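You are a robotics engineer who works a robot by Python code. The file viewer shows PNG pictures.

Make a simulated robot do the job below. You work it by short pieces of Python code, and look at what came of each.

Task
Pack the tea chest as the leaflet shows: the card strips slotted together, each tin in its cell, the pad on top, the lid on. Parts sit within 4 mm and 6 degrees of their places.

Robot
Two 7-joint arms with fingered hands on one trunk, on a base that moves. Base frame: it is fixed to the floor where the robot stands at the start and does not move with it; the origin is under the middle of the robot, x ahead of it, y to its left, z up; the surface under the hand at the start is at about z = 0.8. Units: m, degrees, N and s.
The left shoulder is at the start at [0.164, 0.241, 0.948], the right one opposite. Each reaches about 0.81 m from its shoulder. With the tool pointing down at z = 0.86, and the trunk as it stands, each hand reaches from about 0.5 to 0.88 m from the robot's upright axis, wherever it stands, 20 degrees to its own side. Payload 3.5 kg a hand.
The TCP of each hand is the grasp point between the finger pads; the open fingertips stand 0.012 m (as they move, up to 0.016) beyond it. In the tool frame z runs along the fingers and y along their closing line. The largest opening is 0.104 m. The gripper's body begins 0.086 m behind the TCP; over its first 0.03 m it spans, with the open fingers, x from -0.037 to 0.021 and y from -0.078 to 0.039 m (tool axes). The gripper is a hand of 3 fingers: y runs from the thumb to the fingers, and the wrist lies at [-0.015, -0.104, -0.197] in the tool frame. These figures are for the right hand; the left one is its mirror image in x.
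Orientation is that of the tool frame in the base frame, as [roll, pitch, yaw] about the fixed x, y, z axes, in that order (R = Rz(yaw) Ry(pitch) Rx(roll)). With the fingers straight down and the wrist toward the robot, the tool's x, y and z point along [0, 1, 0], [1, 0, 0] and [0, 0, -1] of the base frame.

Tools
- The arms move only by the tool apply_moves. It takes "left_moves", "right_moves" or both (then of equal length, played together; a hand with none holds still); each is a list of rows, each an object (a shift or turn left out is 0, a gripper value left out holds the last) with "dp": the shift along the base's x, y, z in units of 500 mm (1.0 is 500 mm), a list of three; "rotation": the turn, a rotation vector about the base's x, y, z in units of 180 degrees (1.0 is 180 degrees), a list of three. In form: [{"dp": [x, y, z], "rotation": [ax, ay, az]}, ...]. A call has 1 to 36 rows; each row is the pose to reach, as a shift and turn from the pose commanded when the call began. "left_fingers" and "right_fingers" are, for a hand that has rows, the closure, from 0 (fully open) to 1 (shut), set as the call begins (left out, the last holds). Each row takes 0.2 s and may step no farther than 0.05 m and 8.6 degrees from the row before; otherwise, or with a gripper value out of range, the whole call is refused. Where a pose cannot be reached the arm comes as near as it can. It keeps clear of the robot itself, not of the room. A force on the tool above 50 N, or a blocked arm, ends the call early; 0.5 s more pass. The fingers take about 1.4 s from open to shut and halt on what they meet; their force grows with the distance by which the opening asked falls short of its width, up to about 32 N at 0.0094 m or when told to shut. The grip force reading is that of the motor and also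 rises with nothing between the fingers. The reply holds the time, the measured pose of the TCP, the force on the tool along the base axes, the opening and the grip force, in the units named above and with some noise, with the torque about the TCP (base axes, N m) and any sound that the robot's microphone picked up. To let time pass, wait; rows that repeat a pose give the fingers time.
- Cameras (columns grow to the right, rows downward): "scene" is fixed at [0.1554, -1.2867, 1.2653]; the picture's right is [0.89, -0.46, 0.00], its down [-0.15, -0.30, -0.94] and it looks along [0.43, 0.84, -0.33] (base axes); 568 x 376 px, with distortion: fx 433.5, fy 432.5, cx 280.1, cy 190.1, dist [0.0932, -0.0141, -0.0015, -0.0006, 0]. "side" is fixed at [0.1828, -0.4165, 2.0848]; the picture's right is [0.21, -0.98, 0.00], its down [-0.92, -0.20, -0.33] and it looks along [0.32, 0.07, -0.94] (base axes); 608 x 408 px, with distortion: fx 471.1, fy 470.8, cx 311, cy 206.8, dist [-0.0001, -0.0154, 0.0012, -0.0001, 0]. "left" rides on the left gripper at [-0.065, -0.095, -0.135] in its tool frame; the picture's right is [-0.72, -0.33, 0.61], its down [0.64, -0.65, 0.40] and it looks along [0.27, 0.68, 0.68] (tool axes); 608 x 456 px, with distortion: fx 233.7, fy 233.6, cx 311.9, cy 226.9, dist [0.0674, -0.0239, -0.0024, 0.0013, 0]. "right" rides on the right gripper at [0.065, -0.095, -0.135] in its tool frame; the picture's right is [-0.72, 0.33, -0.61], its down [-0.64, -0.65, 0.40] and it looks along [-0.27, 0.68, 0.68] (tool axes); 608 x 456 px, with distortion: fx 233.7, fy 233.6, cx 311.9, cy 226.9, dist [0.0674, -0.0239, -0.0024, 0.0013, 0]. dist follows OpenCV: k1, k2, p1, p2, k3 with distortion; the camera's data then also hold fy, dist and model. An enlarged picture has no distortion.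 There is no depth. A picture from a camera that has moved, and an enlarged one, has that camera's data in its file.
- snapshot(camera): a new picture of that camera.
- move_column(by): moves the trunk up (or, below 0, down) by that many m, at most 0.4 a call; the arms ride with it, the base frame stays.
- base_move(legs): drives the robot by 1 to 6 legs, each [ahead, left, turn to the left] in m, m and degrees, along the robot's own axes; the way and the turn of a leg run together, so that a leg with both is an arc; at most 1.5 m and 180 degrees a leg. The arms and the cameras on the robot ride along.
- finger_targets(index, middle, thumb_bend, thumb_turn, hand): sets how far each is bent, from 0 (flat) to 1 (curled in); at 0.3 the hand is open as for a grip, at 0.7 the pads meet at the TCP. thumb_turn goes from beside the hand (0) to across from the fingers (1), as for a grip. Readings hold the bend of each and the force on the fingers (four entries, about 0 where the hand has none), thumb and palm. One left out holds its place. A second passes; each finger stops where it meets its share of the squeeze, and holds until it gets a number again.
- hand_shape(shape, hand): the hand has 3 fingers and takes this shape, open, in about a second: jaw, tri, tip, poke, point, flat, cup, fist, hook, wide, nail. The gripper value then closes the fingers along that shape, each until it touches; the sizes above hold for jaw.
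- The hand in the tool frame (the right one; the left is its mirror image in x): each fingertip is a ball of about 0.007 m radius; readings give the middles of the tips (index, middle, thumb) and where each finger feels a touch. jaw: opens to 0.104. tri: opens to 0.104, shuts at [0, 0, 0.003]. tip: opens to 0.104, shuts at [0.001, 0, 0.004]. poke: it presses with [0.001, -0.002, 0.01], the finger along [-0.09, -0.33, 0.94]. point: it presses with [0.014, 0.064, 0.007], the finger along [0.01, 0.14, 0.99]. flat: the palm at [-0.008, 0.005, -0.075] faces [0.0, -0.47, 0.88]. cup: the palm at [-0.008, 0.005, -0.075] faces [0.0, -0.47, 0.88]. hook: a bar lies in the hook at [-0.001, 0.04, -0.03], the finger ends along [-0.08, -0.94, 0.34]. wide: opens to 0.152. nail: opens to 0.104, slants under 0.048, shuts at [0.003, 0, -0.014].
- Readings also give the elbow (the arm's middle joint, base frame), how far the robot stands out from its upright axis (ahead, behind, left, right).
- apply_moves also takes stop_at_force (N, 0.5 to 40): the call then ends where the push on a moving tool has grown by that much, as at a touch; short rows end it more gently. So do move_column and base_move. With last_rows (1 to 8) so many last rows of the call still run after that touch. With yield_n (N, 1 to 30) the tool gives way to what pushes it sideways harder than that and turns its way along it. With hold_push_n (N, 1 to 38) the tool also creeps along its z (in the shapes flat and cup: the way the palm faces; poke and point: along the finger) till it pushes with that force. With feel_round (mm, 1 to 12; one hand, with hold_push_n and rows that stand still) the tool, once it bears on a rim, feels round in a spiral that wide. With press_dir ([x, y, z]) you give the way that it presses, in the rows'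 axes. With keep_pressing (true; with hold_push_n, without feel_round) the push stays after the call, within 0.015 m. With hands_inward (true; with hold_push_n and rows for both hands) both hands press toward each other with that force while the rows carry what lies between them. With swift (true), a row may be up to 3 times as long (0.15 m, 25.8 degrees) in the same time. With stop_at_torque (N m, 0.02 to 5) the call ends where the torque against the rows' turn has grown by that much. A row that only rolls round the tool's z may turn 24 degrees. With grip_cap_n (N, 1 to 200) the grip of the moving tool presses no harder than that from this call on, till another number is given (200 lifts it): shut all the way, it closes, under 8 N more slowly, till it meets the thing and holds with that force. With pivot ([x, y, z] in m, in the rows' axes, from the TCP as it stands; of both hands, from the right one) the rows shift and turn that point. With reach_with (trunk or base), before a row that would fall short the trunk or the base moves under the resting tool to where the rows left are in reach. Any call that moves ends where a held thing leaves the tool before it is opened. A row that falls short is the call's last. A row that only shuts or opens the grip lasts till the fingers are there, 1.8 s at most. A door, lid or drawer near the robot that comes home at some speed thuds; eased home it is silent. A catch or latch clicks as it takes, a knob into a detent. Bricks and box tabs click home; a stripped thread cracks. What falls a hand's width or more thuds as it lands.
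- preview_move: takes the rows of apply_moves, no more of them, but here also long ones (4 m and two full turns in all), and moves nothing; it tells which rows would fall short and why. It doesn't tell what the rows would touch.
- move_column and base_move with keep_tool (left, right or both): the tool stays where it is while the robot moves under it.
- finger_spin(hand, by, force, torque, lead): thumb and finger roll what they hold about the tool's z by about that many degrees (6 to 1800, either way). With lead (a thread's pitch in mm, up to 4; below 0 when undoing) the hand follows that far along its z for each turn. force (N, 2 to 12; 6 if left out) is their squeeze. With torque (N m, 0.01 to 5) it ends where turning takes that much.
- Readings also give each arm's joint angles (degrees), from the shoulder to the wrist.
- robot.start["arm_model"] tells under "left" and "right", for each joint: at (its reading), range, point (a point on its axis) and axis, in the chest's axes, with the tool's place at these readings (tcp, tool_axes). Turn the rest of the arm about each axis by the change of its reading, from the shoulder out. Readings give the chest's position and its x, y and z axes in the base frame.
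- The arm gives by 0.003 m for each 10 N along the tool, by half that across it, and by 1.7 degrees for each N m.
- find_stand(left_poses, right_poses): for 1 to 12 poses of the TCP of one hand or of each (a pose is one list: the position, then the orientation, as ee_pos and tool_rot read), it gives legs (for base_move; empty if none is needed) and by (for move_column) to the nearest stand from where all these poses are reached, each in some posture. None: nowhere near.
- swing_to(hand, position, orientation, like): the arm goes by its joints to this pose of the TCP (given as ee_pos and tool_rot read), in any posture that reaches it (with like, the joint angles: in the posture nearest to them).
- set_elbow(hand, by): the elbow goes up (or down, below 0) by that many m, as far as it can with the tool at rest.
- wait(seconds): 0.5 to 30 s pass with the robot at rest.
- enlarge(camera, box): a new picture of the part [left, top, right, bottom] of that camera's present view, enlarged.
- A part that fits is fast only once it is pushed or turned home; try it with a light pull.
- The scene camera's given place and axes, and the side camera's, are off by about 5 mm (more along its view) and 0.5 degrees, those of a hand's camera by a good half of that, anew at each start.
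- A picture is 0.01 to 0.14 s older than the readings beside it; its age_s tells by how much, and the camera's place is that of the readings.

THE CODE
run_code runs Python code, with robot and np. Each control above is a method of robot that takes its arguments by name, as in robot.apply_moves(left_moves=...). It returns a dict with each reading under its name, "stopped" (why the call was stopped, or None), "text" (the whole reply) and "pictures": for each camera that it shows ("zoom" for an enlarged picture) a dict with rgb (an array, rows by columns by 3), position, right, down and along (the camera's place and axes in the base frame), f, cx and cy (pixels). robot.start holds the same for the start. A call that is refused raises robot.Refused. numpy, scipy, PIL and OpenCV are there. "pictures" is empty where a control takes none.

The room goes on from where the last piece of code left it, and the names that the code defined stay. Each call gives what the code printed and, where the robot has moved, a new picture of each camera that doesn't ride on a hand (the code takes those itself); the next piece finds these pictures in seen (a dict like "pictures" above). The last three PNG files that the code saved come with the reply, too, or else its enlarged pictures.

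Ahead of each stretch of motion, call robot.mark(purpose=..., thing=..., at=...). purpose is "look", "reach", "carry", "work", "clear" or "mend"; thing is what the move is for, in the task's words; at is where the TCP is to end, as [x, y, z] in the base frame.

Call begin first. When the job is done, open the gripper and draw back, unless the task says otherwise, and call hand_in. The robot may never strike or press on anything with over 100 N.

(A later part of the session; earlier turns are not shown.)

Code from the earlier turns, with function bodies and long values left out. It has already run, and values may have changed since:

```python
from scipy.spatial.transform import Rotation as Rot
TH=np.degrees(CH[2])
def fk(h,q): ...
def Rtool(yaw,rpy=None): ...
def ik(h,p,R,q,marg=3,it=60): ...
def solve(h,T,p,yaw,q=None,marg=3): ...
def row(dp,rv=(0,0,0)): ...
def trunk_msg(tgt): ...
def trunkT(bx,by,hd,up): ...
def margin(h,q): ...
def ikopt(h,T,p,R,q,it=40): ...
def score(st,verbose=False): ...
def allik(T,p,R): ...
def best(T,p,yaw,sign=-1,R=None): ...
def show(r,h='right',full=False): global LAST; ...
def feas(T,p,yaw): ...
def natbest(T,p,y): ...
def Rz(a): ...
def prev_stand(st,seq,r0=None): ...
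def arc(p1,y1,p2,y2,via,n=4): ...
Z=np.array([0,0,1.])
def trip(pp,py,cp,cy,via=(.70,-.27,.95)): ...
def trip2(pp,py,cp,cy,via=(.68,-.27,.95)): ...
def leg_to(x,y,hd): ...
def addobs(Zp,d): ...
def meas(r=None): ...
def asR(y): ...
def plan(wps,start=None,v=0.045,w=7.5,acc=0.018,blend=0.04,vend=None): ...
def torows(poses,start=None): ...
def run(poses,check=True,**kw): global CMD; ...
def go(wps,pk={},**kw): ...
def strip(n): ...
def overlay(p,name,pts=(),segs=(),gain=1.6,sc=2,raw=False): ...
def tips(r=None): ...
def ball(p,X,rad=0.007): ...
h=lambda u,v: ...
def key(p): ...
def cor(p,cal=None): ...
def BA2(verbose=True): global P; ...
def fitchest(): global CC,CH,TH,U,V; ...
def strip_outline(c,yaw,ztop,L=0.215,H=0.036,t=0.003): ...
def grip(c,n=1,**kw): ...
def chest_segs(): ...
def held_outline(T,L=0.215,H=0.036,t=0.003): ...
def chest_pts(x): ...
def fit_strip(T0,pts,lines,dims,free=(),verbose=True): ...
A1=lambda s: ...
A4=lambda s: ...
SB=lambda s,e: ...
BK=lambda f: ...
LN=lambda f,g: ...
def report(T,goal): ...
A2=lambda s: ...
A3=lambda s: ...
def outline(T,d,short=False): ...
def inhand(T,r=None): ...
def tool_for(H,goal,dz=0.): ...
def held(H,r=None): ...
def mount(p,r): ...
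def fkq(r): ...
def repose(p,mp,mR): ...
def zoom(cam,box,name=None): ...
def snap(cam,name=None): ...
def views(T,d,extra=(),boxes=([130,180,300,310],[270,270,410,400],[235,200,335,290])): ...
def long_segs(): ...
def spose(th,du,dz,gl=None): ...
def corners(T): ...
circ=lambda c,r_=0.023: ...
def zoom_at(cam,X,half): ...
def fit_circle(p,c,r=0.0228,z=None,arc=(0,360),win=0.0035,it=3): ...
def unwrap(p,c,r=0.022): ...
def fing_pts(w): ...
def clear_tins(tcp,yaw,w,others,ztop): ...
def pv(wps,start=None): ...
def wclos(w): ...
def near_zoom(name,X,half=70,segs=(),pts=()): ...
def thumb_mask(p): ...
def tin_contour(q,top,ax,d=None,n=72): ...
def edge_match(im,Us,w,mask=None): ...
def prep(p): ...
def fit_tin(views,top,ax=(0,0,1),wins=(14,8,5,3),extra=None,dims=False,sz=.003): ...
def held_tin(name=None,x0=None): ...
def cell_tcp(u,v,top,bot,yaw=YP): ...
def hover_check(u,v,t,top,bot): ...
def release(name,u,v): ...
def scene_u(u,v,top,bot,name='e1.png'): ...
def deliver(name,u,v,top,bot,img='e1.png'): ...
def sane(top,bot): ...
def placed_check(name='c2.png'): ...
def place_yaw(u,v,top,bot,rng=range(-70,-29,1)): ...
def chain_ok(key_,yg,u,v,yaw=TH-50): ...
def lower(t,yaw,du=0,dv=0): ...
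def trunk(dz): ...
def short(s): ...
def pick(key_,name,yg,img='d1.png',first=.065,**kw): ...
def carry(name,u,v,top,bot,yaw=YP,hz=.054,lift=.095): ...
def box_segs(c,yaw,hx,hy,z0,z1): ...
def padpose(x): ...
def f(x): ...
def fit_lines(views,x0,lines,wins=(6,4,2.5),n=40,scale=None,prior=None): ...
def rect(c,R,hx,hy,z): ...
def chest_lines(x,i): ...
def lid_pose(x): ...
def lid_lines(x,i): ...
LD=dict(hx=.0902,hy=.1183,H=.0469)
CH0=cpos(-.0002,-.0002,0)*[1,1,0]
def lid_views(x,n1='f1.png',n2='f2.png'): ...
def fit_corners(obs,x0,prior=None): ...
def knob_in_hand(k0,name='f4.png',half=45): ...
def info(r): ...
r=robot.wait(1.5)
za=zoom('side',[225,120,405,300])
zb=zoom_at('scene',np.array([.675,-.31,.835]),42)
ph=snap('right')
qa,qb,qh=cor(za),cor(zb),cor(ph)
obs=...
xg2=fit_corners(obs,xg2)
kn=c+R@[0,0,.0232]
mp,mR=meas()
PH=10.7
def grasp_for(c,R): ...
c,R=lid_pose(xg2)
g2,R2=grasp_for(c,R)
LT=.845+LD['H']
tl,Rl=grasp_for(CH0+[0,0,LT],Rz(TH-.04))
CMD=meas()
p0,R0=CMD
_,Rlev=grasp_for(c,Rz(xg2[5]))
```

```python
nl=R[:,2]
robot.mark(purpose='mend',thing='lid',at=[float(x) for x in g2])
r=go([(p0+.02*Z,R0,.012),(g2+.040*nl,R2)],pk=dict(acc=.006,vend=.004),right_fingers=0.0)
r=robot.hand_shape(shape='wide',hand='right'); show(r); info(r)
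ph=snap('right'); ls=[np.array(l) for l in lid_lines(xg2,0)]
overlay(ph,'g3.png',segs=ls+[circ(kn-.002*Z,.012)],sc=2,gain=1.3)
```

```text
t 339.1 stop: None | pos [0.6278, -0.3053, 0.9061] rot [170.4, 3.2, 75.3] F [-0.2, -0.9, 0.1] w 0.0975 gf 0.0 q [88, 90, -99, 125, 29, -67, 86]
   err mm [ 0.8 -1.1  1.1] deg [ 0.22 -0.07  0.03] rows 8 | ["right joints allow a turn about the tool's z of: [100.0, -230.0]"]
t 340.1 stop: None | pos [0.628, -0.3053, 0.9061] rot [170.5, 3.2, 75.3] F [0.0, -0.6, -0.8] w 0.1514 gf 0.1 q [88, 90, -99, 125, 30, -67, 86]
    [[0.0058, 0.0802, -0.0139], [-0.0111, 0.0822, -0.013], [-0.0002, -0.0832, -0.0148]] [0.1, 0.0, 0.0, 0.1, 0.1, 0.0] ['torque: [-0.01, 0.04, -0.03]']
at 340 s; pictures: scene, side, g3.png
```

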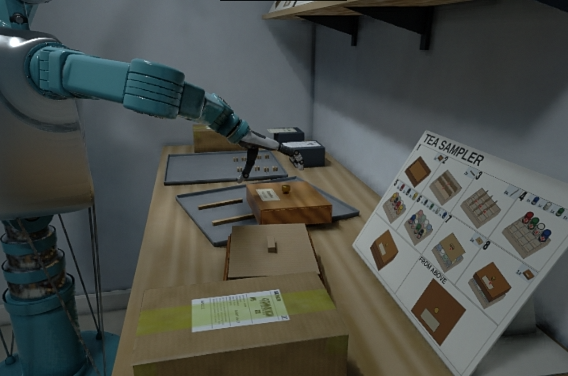

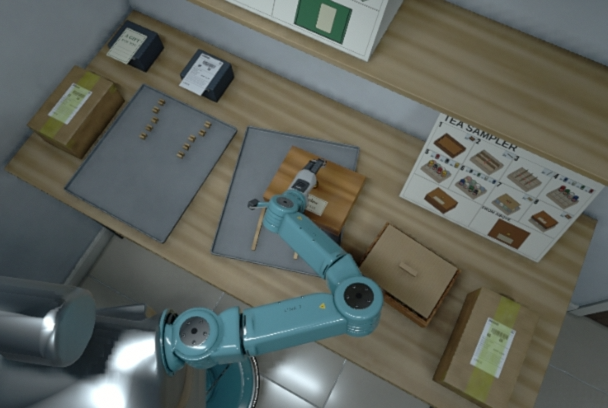

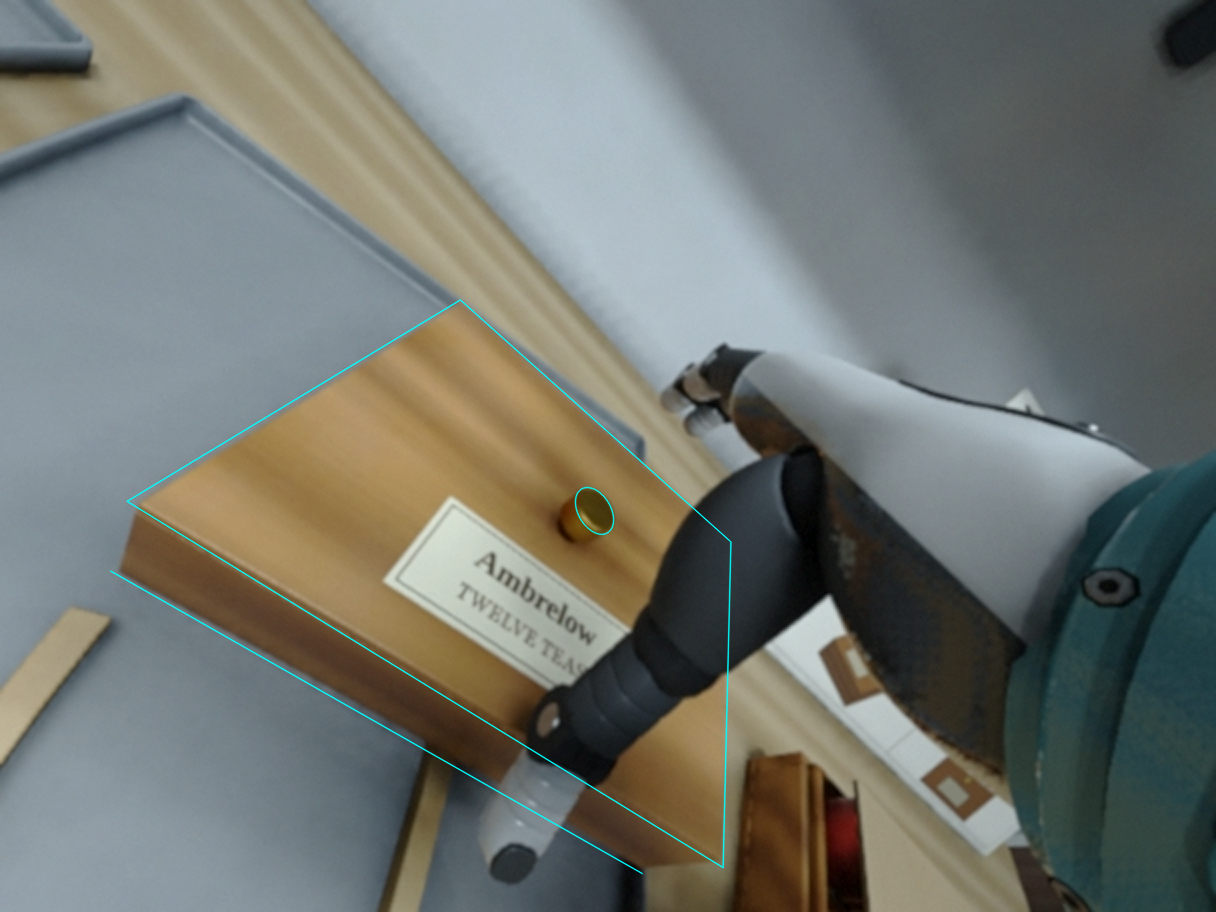

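```python
wwide=lambda w: float(1-w/.152)
r=go([(g2+.014*nl,R2)],pk=dict(acc=.006,vend=.004),right_fingers=wwide(.116),stop_at_force=3); info(r)
def span_view(xl_,n1='f3.png',n2='f4.png'):
    mp,mR=meas(); c,R=lid_pose(xl_); T_=mp+np.array(LAST['right_fingertips'])@mR.T; print('   tips in lid frame mm',np.round((T_-c)@R*1000,1).tolist())
    kn=c+R@[0,0,.0232]; ks=[np.array([kn+R@np.array([.012*np.cos(t),.012*np.sin(t),z]) for t in np.linspace(0,2*np.pi,40)]) for z in (-.002,-.0135)]
    z1=zoom_at('scene',c+R@[-.042,0,.008],22); overlay(z1,n1,segs=ks+[np.array(l) for l in lid_lines(xl_,1)]+[circ(p_,.007) for p_ in T_],sc=2,gain=1.8)
    z2=near_zoom(n2,kn-.005*Z,half=50,segs=ks+[circ(p_,.007) for p_ in T_]); return z1,z2
z1,z2=span_view(xg2)
```

```text
t 341.7 stop: None | pos [0.6272, -0.3048, 0.88] rot [170.5, 3.2, 75.3] F [0.4, 0.5, -0.6] w 0.1172 gf 0.0 q [85, 88, -101, 123, 25, -64, 90]
   err mm [1.  0.8 0.9] deg [0.24 0.02 0.03] rows 4 | ["right joints allow a turn about the tool's z of: [100.0, -40.0]"]
    [[0.0054, 0.0635, -0.0008], [-0.0107, 0.0658, 0.0], [-0.0001, -0.0651, -0.0017]] [0.0, 0.0, 0.0, 0.0, 0.0, 0.0] ['torque: [0.0, -0.01, 0.02]']
   tips in lid frame mm [[22.0, 7.4, 31.7], [24.5, -8.7, 31.3], [-104.5, 1.9, 8.9]]
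at 342 s; pictures: scene, side, f3.png, f4.png
```

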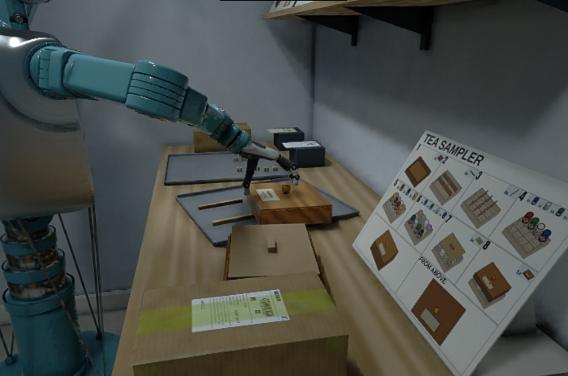

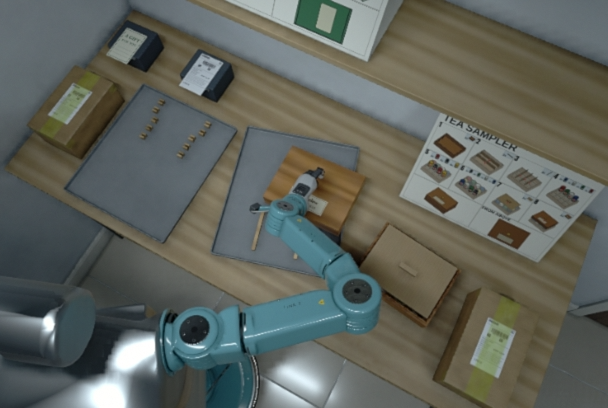

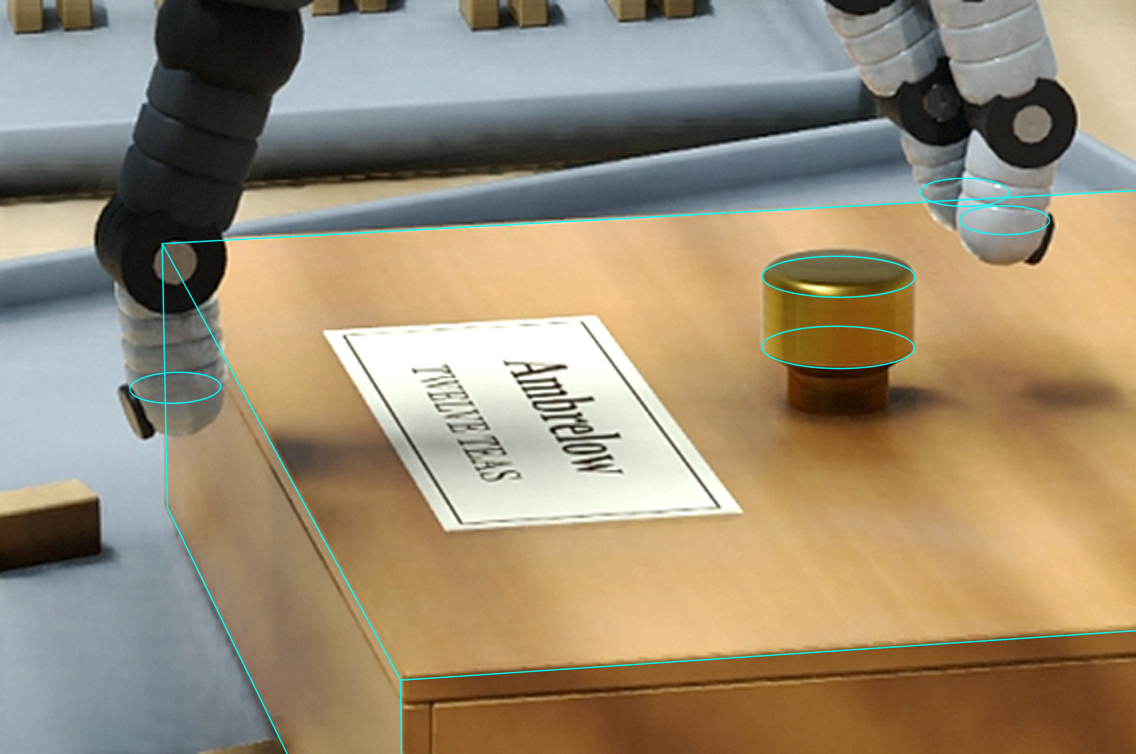

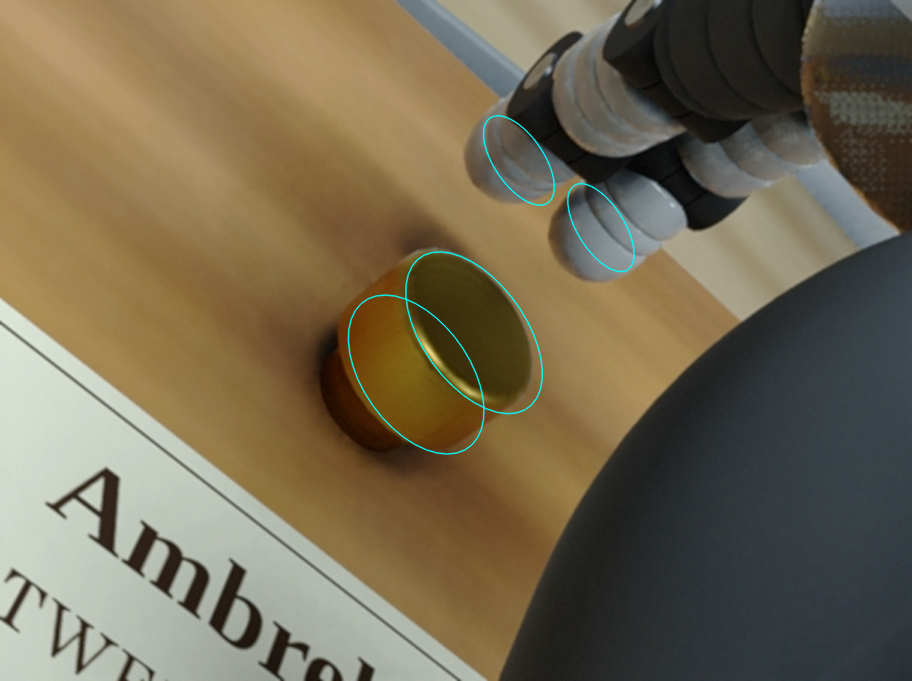

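```python
r=go([(g2+R@np.array([0,-.0007,-.0003]),R2)],pk=dict(acc=.006,vend=.004),stop_at_force=3)
r=grip(wwide(.088),n=3,grip_cap_n=15); info(r)
z1,z2=span_view(xg2)
```

```text
t 342.7 stop: None | pos [0.6246, -0.3066, 0.8653] rot [170.5, 3.2, 75.3] F [-0.1, -0.3, 0.5] w 0.1174 gf 0.2 q [83, 88, -102, 122, 23, -63, 92]
   err mm [-0.9  0.4  0.5] deg [0.24 0.02 0.03] rows 3 | ["right joints allow a turn about the tool's z of: [110.0, -40.0]"]
t 344.4 stop: None | pos [0.6262, -0.3066, 0.8675] rot [170.7, 3.2, 75.4] F [-0.2, 1.3, 5.0] w 0.0933 gf 14.8 q [83, 88, -101, 122, 23, -63, 91]
   tips [[0.0085, 0.0528, 0.0043], [-0.0128, 0.0546, 0.0047], [-0.0004, -0.0576, 0.0035]] ff [9.7, 6.7, 0.0, 0.1, 14.5, 0.0]
    [[0.0085, 0.0528, 0.0043], [-0.0128, 0.0546, 0.0047], [-0.0004, -0.0576, 0.0035]] [9.7, 6.7, 0.0, 0.1, 14.5, 0.0] ['mean force: [0.21, 0.5, 1.34]', 'torque: [0.04, 0.3, -0.01]', 'touch: [[0.0054, 0.0495, -0.0062], [-0.0107, 0.0485, 0.0027], [-0.0004, -0.0507, 0.0002]]']
   tips in lid frame mm [[12.2, 9.3, 12.0], [14.1, -12.0, 11.8], [-96.5, 0.3, -7.3]]
at 344 s; pictures: scene, side, f3.png, f4.png
```

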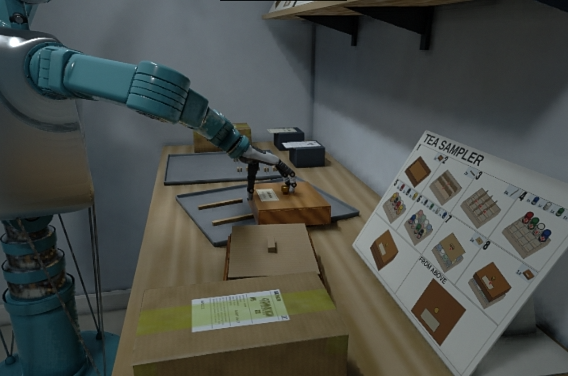

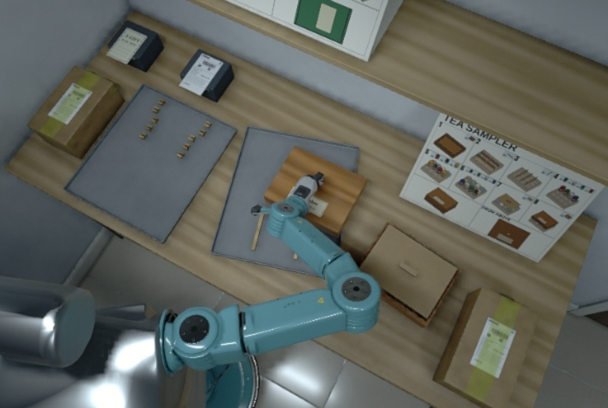

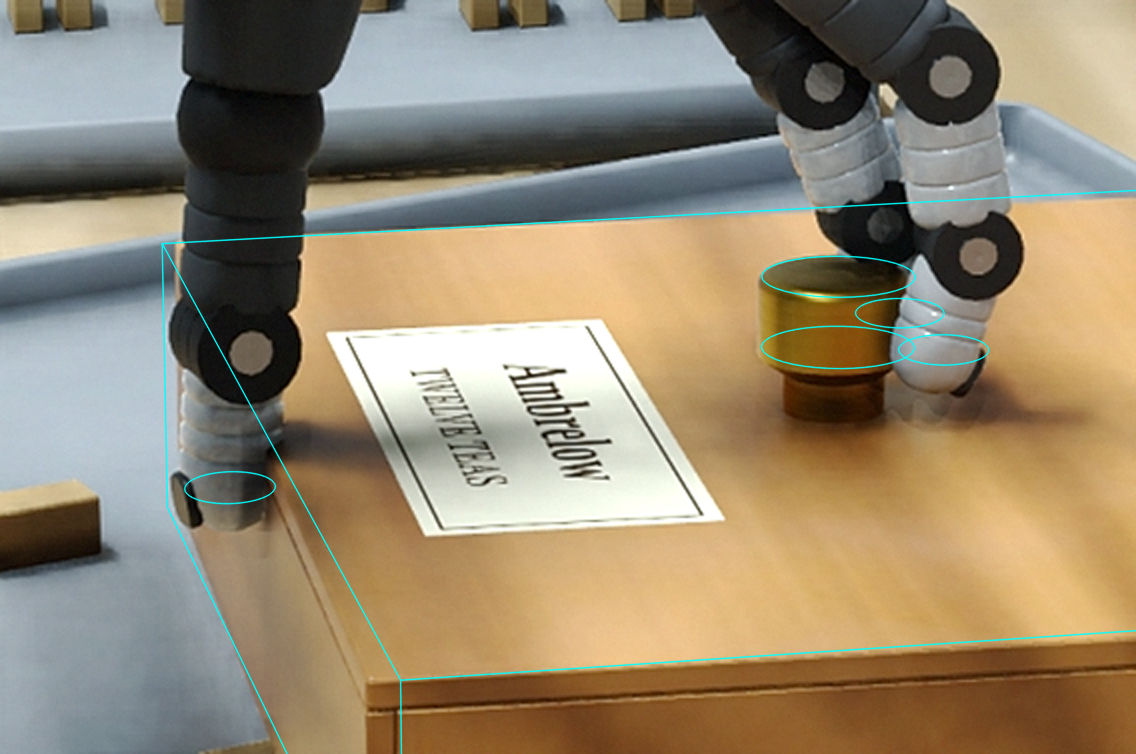

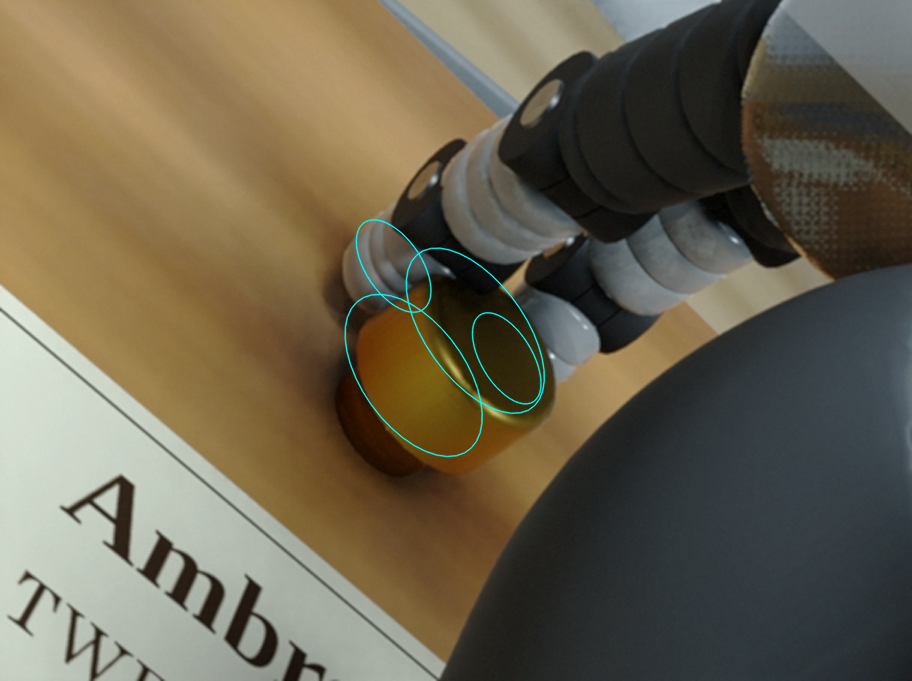

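```python
p0,R0=CMD
r=go([(p0+.012*Z,R0)],pk=dict(acc=.004,vend=.002)); info(r)
def hz(name,box=[230,170,400,298]):
    z=zoom('right',box); overlay(z,name,sc=1.5,gain=1.5); return z
h1=hz('f1.png')
if not r['stopped']:
    r=robot.wait(seconds=1.0); show(r); info(r)
h2=hz('f4.png')
z1=zoom_at('scene',c+R@[-.042,0,.012],22); overlay(z1,'f3.png',sc=2,gain=1.8)
```

```text
t 345.7 stop: None | pos [0.6278, -0.3062, 0.8815] rot [170.8, 2.9, 75.4] F [1.8, 0.7, 9.2] w 0.0895 gf 11.0 q [85, 89, -100, 123, 26, -64, 89]
   err mm [2.3 0.8 4.7] deg [0.61 0.24 0.11] rows 4 | ["right joints allow a turn about the tool's z of: [100.0, -40.0]"]
    [[0.0052, 0.044, 0.0046], [-0.0102, 0.05, 0.0036], [0.0008, -0.0419, 0.0046]] [3.8, 3.2, 0.0, 0.0, 9.4, 0.0] ['torque: [0.12, 0.5, -0.05]', 'touch: [[0.003, 0.041, 0.0013], [-0.0088, 0.045, 0.0042], [0.0007, -0.0479, 0.0121]]']
t 346.7 stop: None | pos [0.6282, -0.3064, 0.8834] rot [170.4, 3.0, 75.4] F [3.4, 0.6, 7.2] w 0.0871 gf 0.1 q [84, 89, -100, 123, 26, -64, 89]
    [[0.0056, 0.0494, 0.0045], [-0.0118, 0.0502, 0.0042], [0.0002, -0.0442, 0.0042]] [0.0, 0.1, 0.1, 0.0, 7.0, 0.0] ['mean force: [2.19, 0.19, 7.33]', 'torque: [0.09, 0.25, -0.02]', 'touch: [-, -, [0.0041, -0.0504, 0.012]]']
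at 347 s; pictures: scene, side, f1.png, f4.png, f3.png
```

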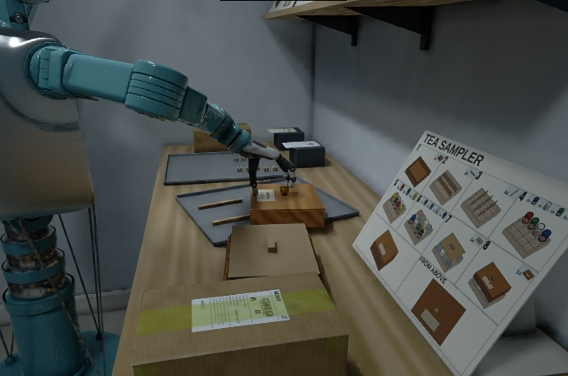

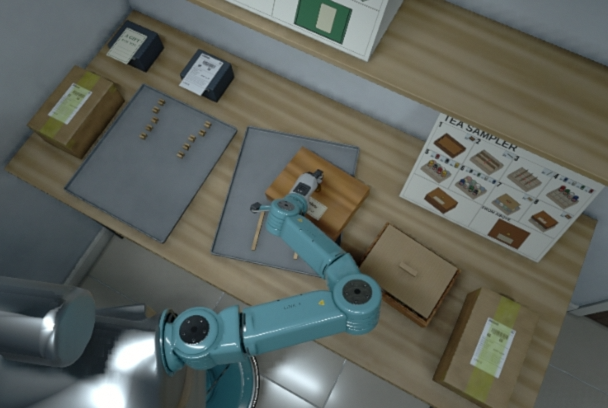

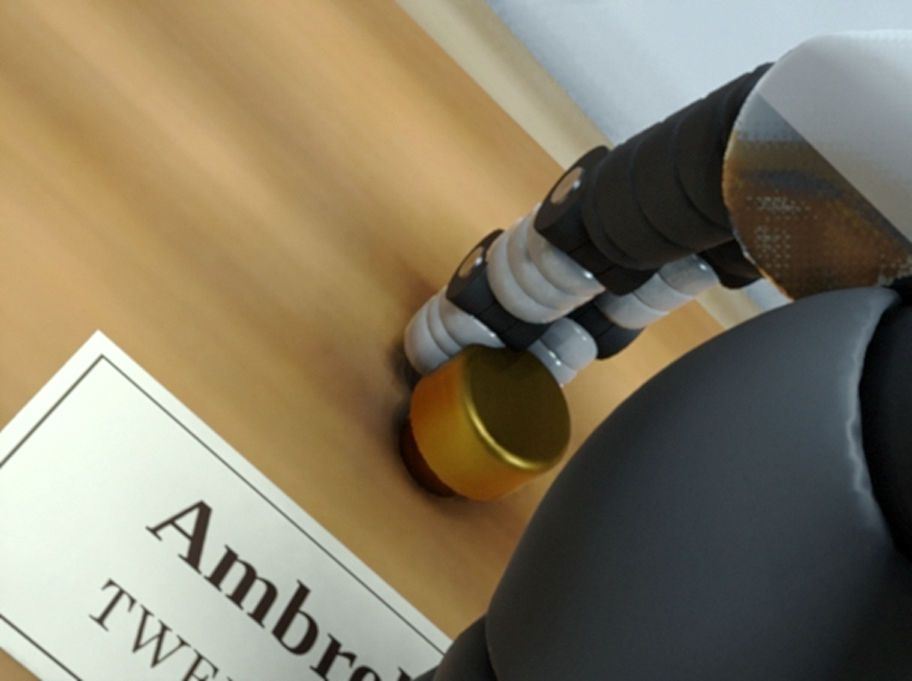

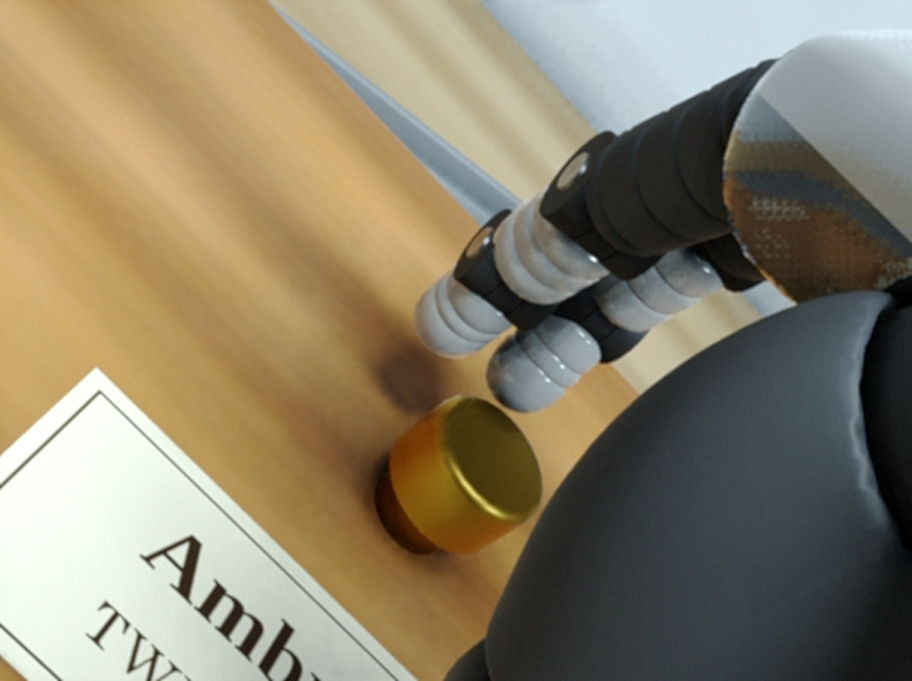

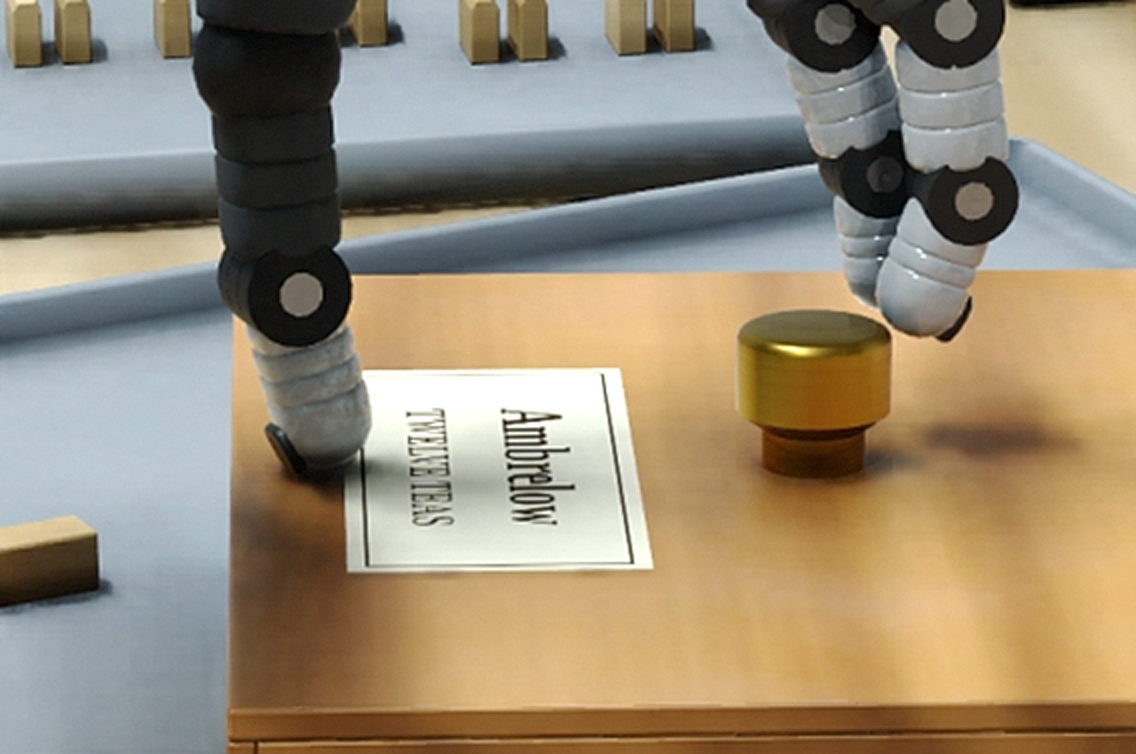

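```python
za=zoom('side',[225,120,405,300]); zb=zoom_at('scene',np.array([.66,-.33,.835]),42); ph=snap('right')
xg3=np.array([.657,-.327,.861,-3.5,0.5,-26])
overlay(zb,'g2.png',segs=[np.array(l) for l in lid_lines(xg3,1)],sc=2,gain=1.8)
overlay(ph,'g3.png',segs=[np.array(l) for l in lid_lines(xg3,0)],sc=2,gain=1.3)
overlay(za,'g1.png',segs=[np.array(l) for l in lid_lines(xg3,0)],sc=2,gain=1.3)
```

```text
at 347 s; pictures: g2.png, g3.png, g1.png
```

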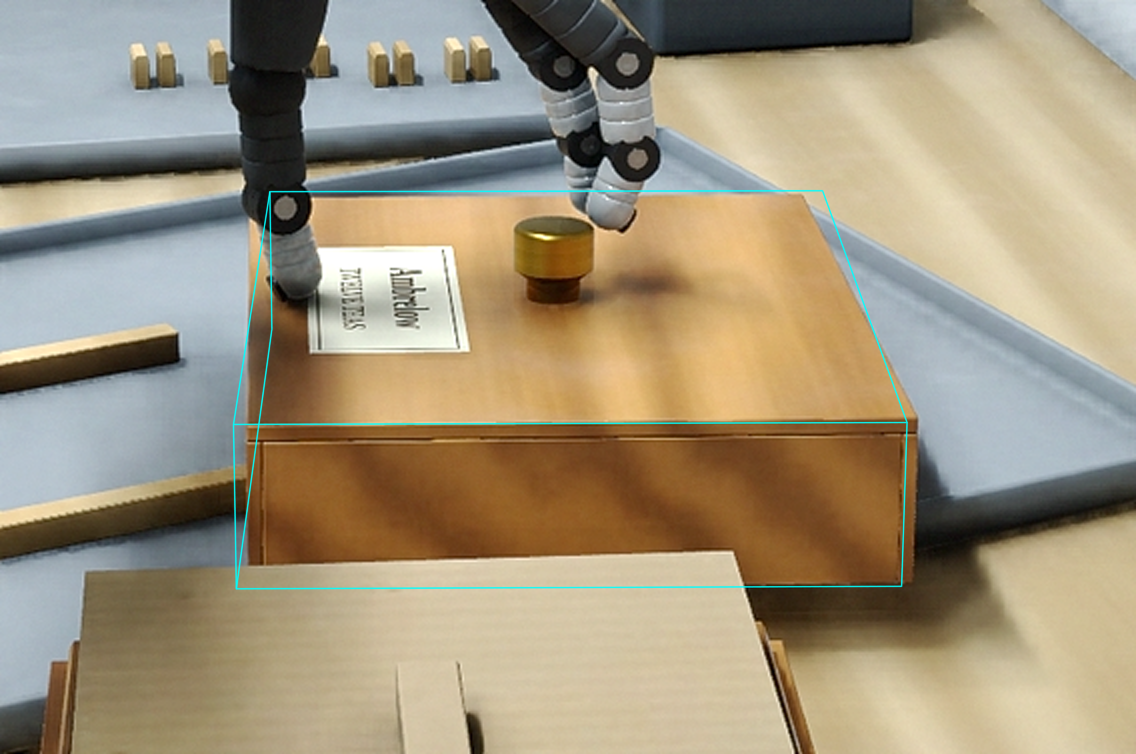

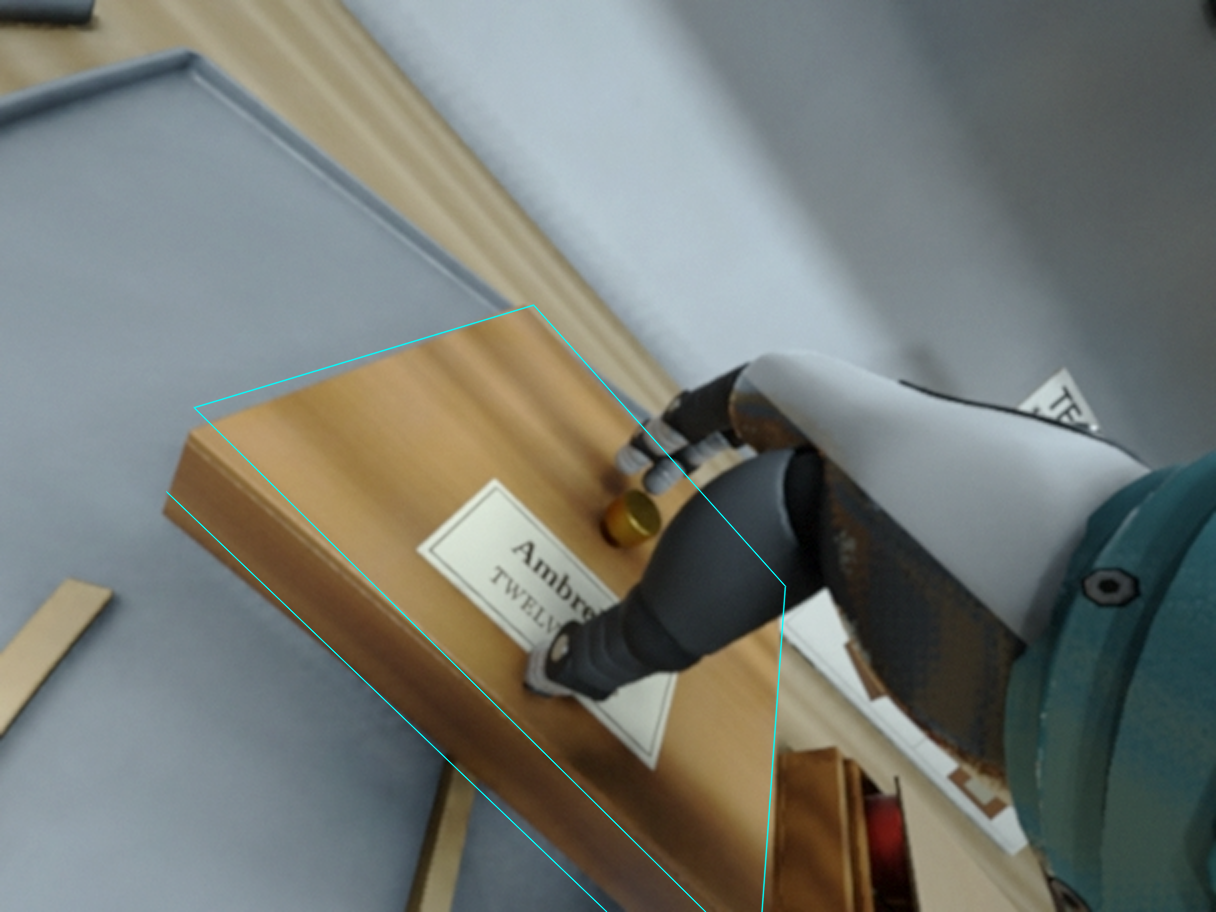

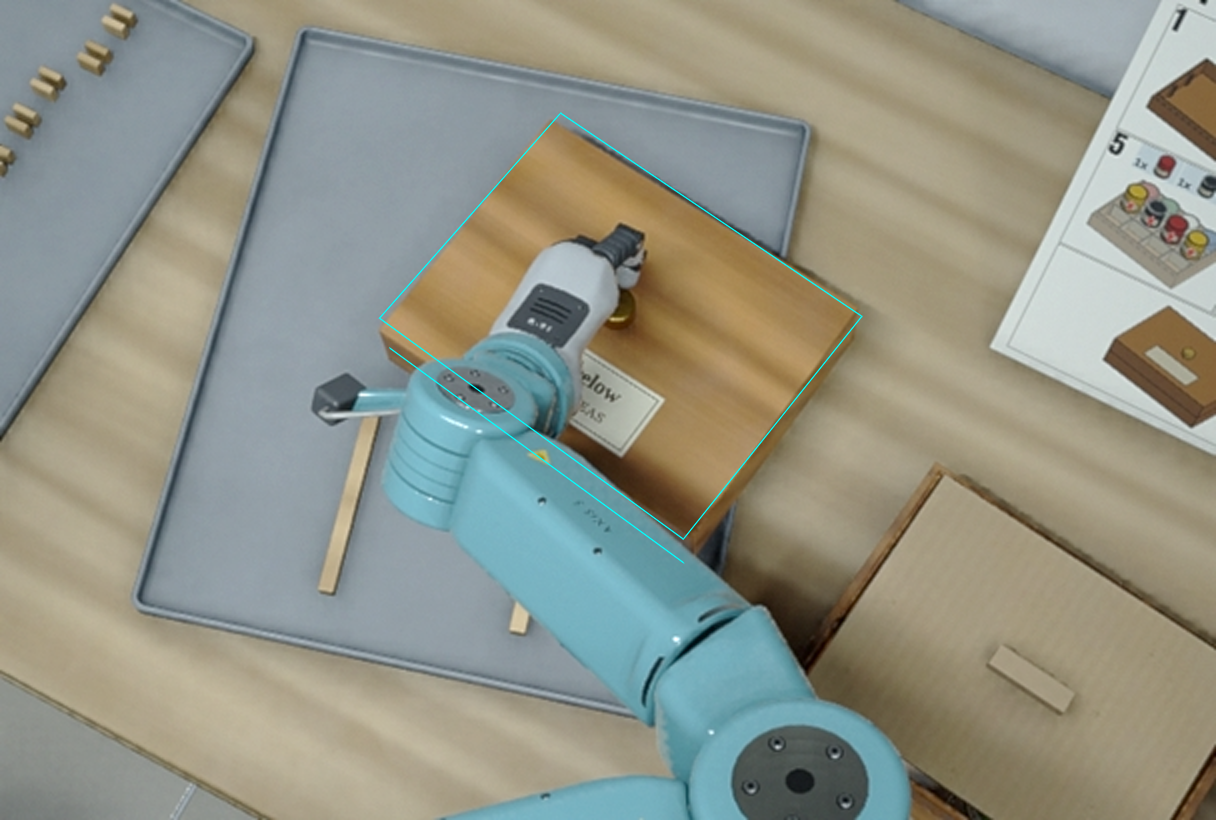

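```python
qa,qb,qh=cor(za),cor(zb),cor(ph)
obs=[(qb,(1,1,0),(804,195),1),(qb,(1,-1,0),(918,418),1),(qb,(-1,-1,0),(247,426),1),(qb,(1,-1,1),(913,582),1),
     (qa,(-1,1,0),(379,327),1),(qa,(1,-1,0),(860,309),1),(qa,(1,1,0),(555,122),1),(qa,(-1,1,1),(389,357),1),(qh,(1,1,0),(528,304),.3),(qh,(-1,1,0),(189,433),.2),(qh,(-1,1,1),(163,513),.2)]
xg3=fit_corners(obs,xg3); c,R=lid_pose(xg3); kn=c+R@[0,0,.0232]; print('knob top',kn)
REL=-8; Rk=R@Rtool(REL); gk=kn-Rk@np.array([0,0,-.0075])
p0,R0=CMD
robot.mark(purpose='mend',thing='lid',at=[float(x) for x in gk])
r=go([(p0+.03*Z,R0,.02),(gk-Rk[:,2]*.032,Rk)],pk=dict(acc=.006,vend=.004))
r=robot.hand_shape(shape='tri',hand='right'); show(r); info(r); print(r['right_bend'])
```

```text
[  0.6558  -0.3276   0.8604  -4.0737   0.857  -23.8866] [ 0.7  0.   0.3  0.1 -0.6 -0.2 -0.2  0.2  0.2  0.8  0.8  0.2 -1.3 -1.9  0.4  0.8 -0.6  0.3 -0.5 -0.3 -0.5  0. ]
knob top [ 0.6568 -0.3262  0.8836]
t 347.4 stop: stopped in row 1 (right hand): the held thing left the tool; the commanded pose is now the measured one | pos [0.6282, -0.3065, 0.8836] rot [170.4, 3.1, 75.4] F [-0.4, -0.6, 0.3] w 0.0904 gf 0.2 q [84, 89, -100, 123, 26, -64, 89]
   err mm [-29.7  18.3 -24.4] deg [-2.94 -9.52 17.86] rows 10 | ["right joints allow a turn about the tool's z of: [110.0, -40.0]", 'stopped in row 1 (right hand): the held thing left the tool; the commanded pose is now the measured one']
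t 348.3 stop: None | pos [0.6281, -0.3064, 0.8833] rot [170.4, 3.1, 75.4] F [1.1, -0.1, -1.1] w 0.0989 gf 0.0 q [84, 89, -100, 123, 26, -64, 89]
    [[0.0088, 0.0581, 0.0033], [-0.0084, 0.0581, 0.0043], [-0.0002, -0.0586, 0.0021]] [0.0, 0.0, 0.0, 0.0, 0.0, 0.0] ['torque: [0.0, 0.03, -0.04]']
[0.3, 0.3, 0.33, 0.97]
at 348 s; pictures: scene, side
```

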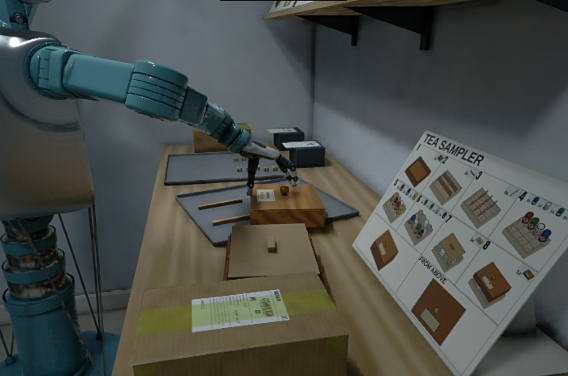

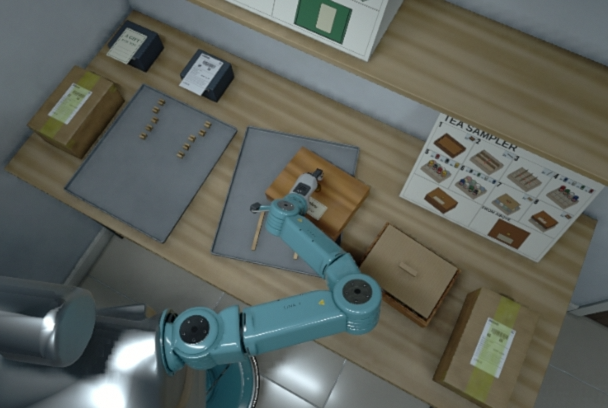

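```python
CMD=meas(); p0,R0=CMD
r=go([(p0+.03*Z,R0,.02),(gk-Rk[:,2]*.022,Rk)],pk=dict(acc=.008,vend=.004),right_fingers=wclos(.040)); info(r)
mp,mR=meas(); k0=mR.T@(kn-mp); print(np.round(k0*1000,1))
zh,ks=knob_in_hand(k0)
zk=zoom_at('scene',kn+.005*Z,13); overlay(zk,'f3.png',segs=ks+[circ(p_,.007) for p_ in mp+np.array(r['right_fingertips'])@mR.T],sc=1.5,gain=1.8)
```

```text
t 350.5 stop: None | pos [0.6572, -0.3252, 0.8961] rot [-179.7, 4.0, 58.3] F [0.2, 0.3, 0.7] w 0.0399 gf 0.1 q [88, 80, -93, 108, 46, -77, 86]
   err mm [-0.2  0.2 -1.9] deg [ 0.14 -0.07  0.18] rows 9 | ["right joints allow a turn about the tool's z of: [140.0, -160.0]"]
    [[0.0075, 0.027, 0.0043], [-0.0092, 0.0275, 0.0043], [0.0002, -0.0284, 0.0029]] [0.0, 0.0, 0.0, 0.0, 0.0, 0.0] ['torque: [0.03, 0.01, 0.01]']
[-0.2  0.3 12.6]
at 351 s; pictures: scene, side, f4.png, f3.png
```

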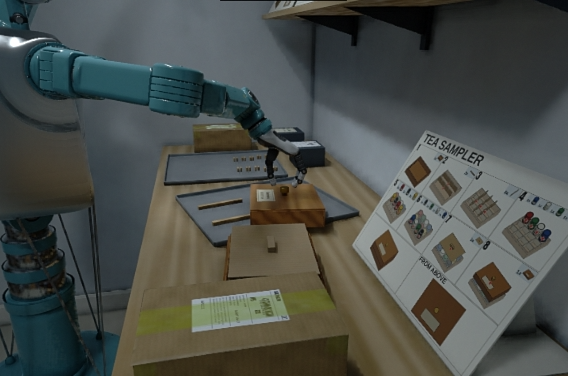

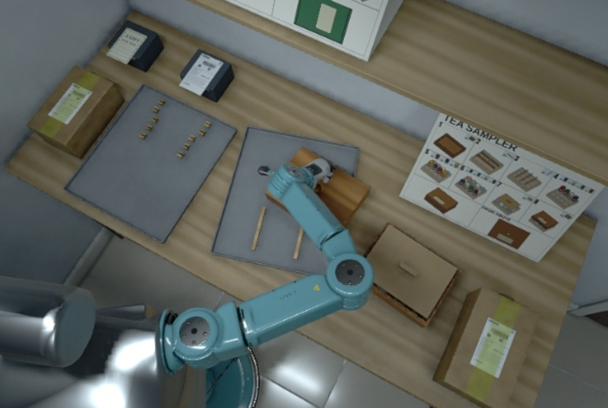

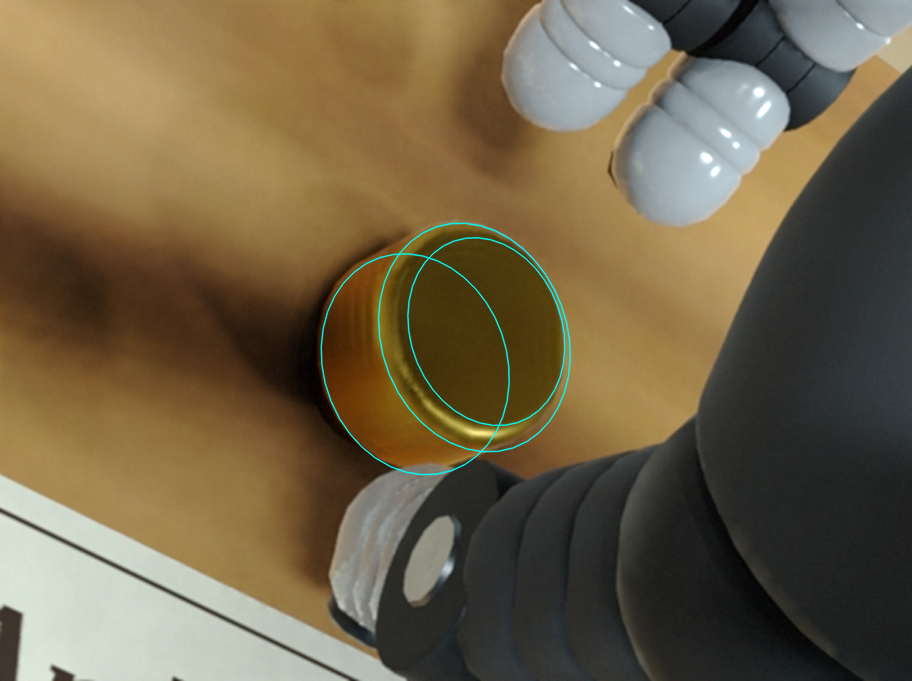

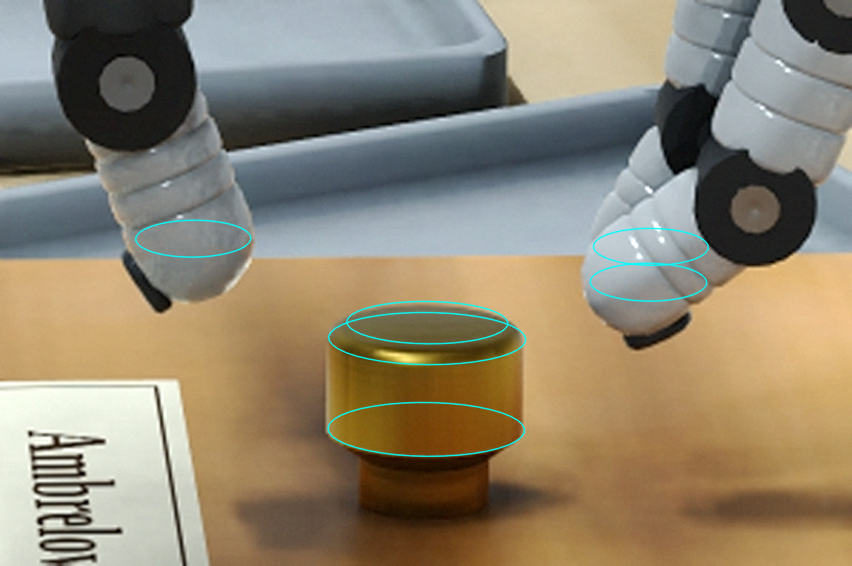

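```python
p0,R0=CMD
r=go([(p0+R0@np.array([.0002,.0000,.0186]),R0)],pk=dict(acc=.006),stop_at_force=3)
k0=np.array([0,.0004,-.006]); zh0,ks=knob_in_hand(k0,'f1.png')
r=grip(wclos(.008),n=3,grip_cap_n=10); info(r)
zh1,ks=knob_in_hand(k0)
zk1=zoom_at('scene',kn+.005*Z,13); overlay(zk1,'f3.png',segs=ks,sc=1.5,gain=1.8)
```

```text
t 351.8 stop: None | pos [0.6564, -0.326, 0.8779] rot [-179.7, 4.0, 58.3] F [0.4, 1.0, 0.0] w 0.0399 gf 0.1 q [86, 80, -94, 107, 44, -74, 88]
   err mm [-0.4  0.3 -1.6] deg [ 0.14 -0.07  0.18] rows 4 | ["right joints allow a turn about the tool's z of: [130.0, -160.0]"]
t 353.2 stop: None | pos [0.6566, -0.326, 0.8777] rot [-179.8, 4.0, 58.3] F [0.5, -0.4, -0.5] w 0.0193 gf 9.7 q [86, 80, -94, 107, 44, -74, 88]
   tips [[0.0086, 0.0162, 0.0031], [-0.009, 0.0145, 0.0029], [0.0005, -0.0161, 0.0019]] ff [4.3, 4.3, 0.0, 0.1, 7.8, 0.0]
    [[0.0086, 0.0162, 0.0031], [-0.009, 0.0145, 0.0029], [0.0005, -0.0161, 0.0019]] [4.3, 4.3, 0.0, 0.1, 7.8, 0.0] ['mean force: [0.04, -0.23, 0.21]', 'torque: [0.01, -0.03, 0.02]', 'touch: [[0.0054, 0.0122, 0.0036], [-0.0054, 0.0108, 0.0029], [-0.0008, -0.0107, 0.0029]]']
at 353 s; pictures: scene, side, f1.png, f4.png, f3.png
```

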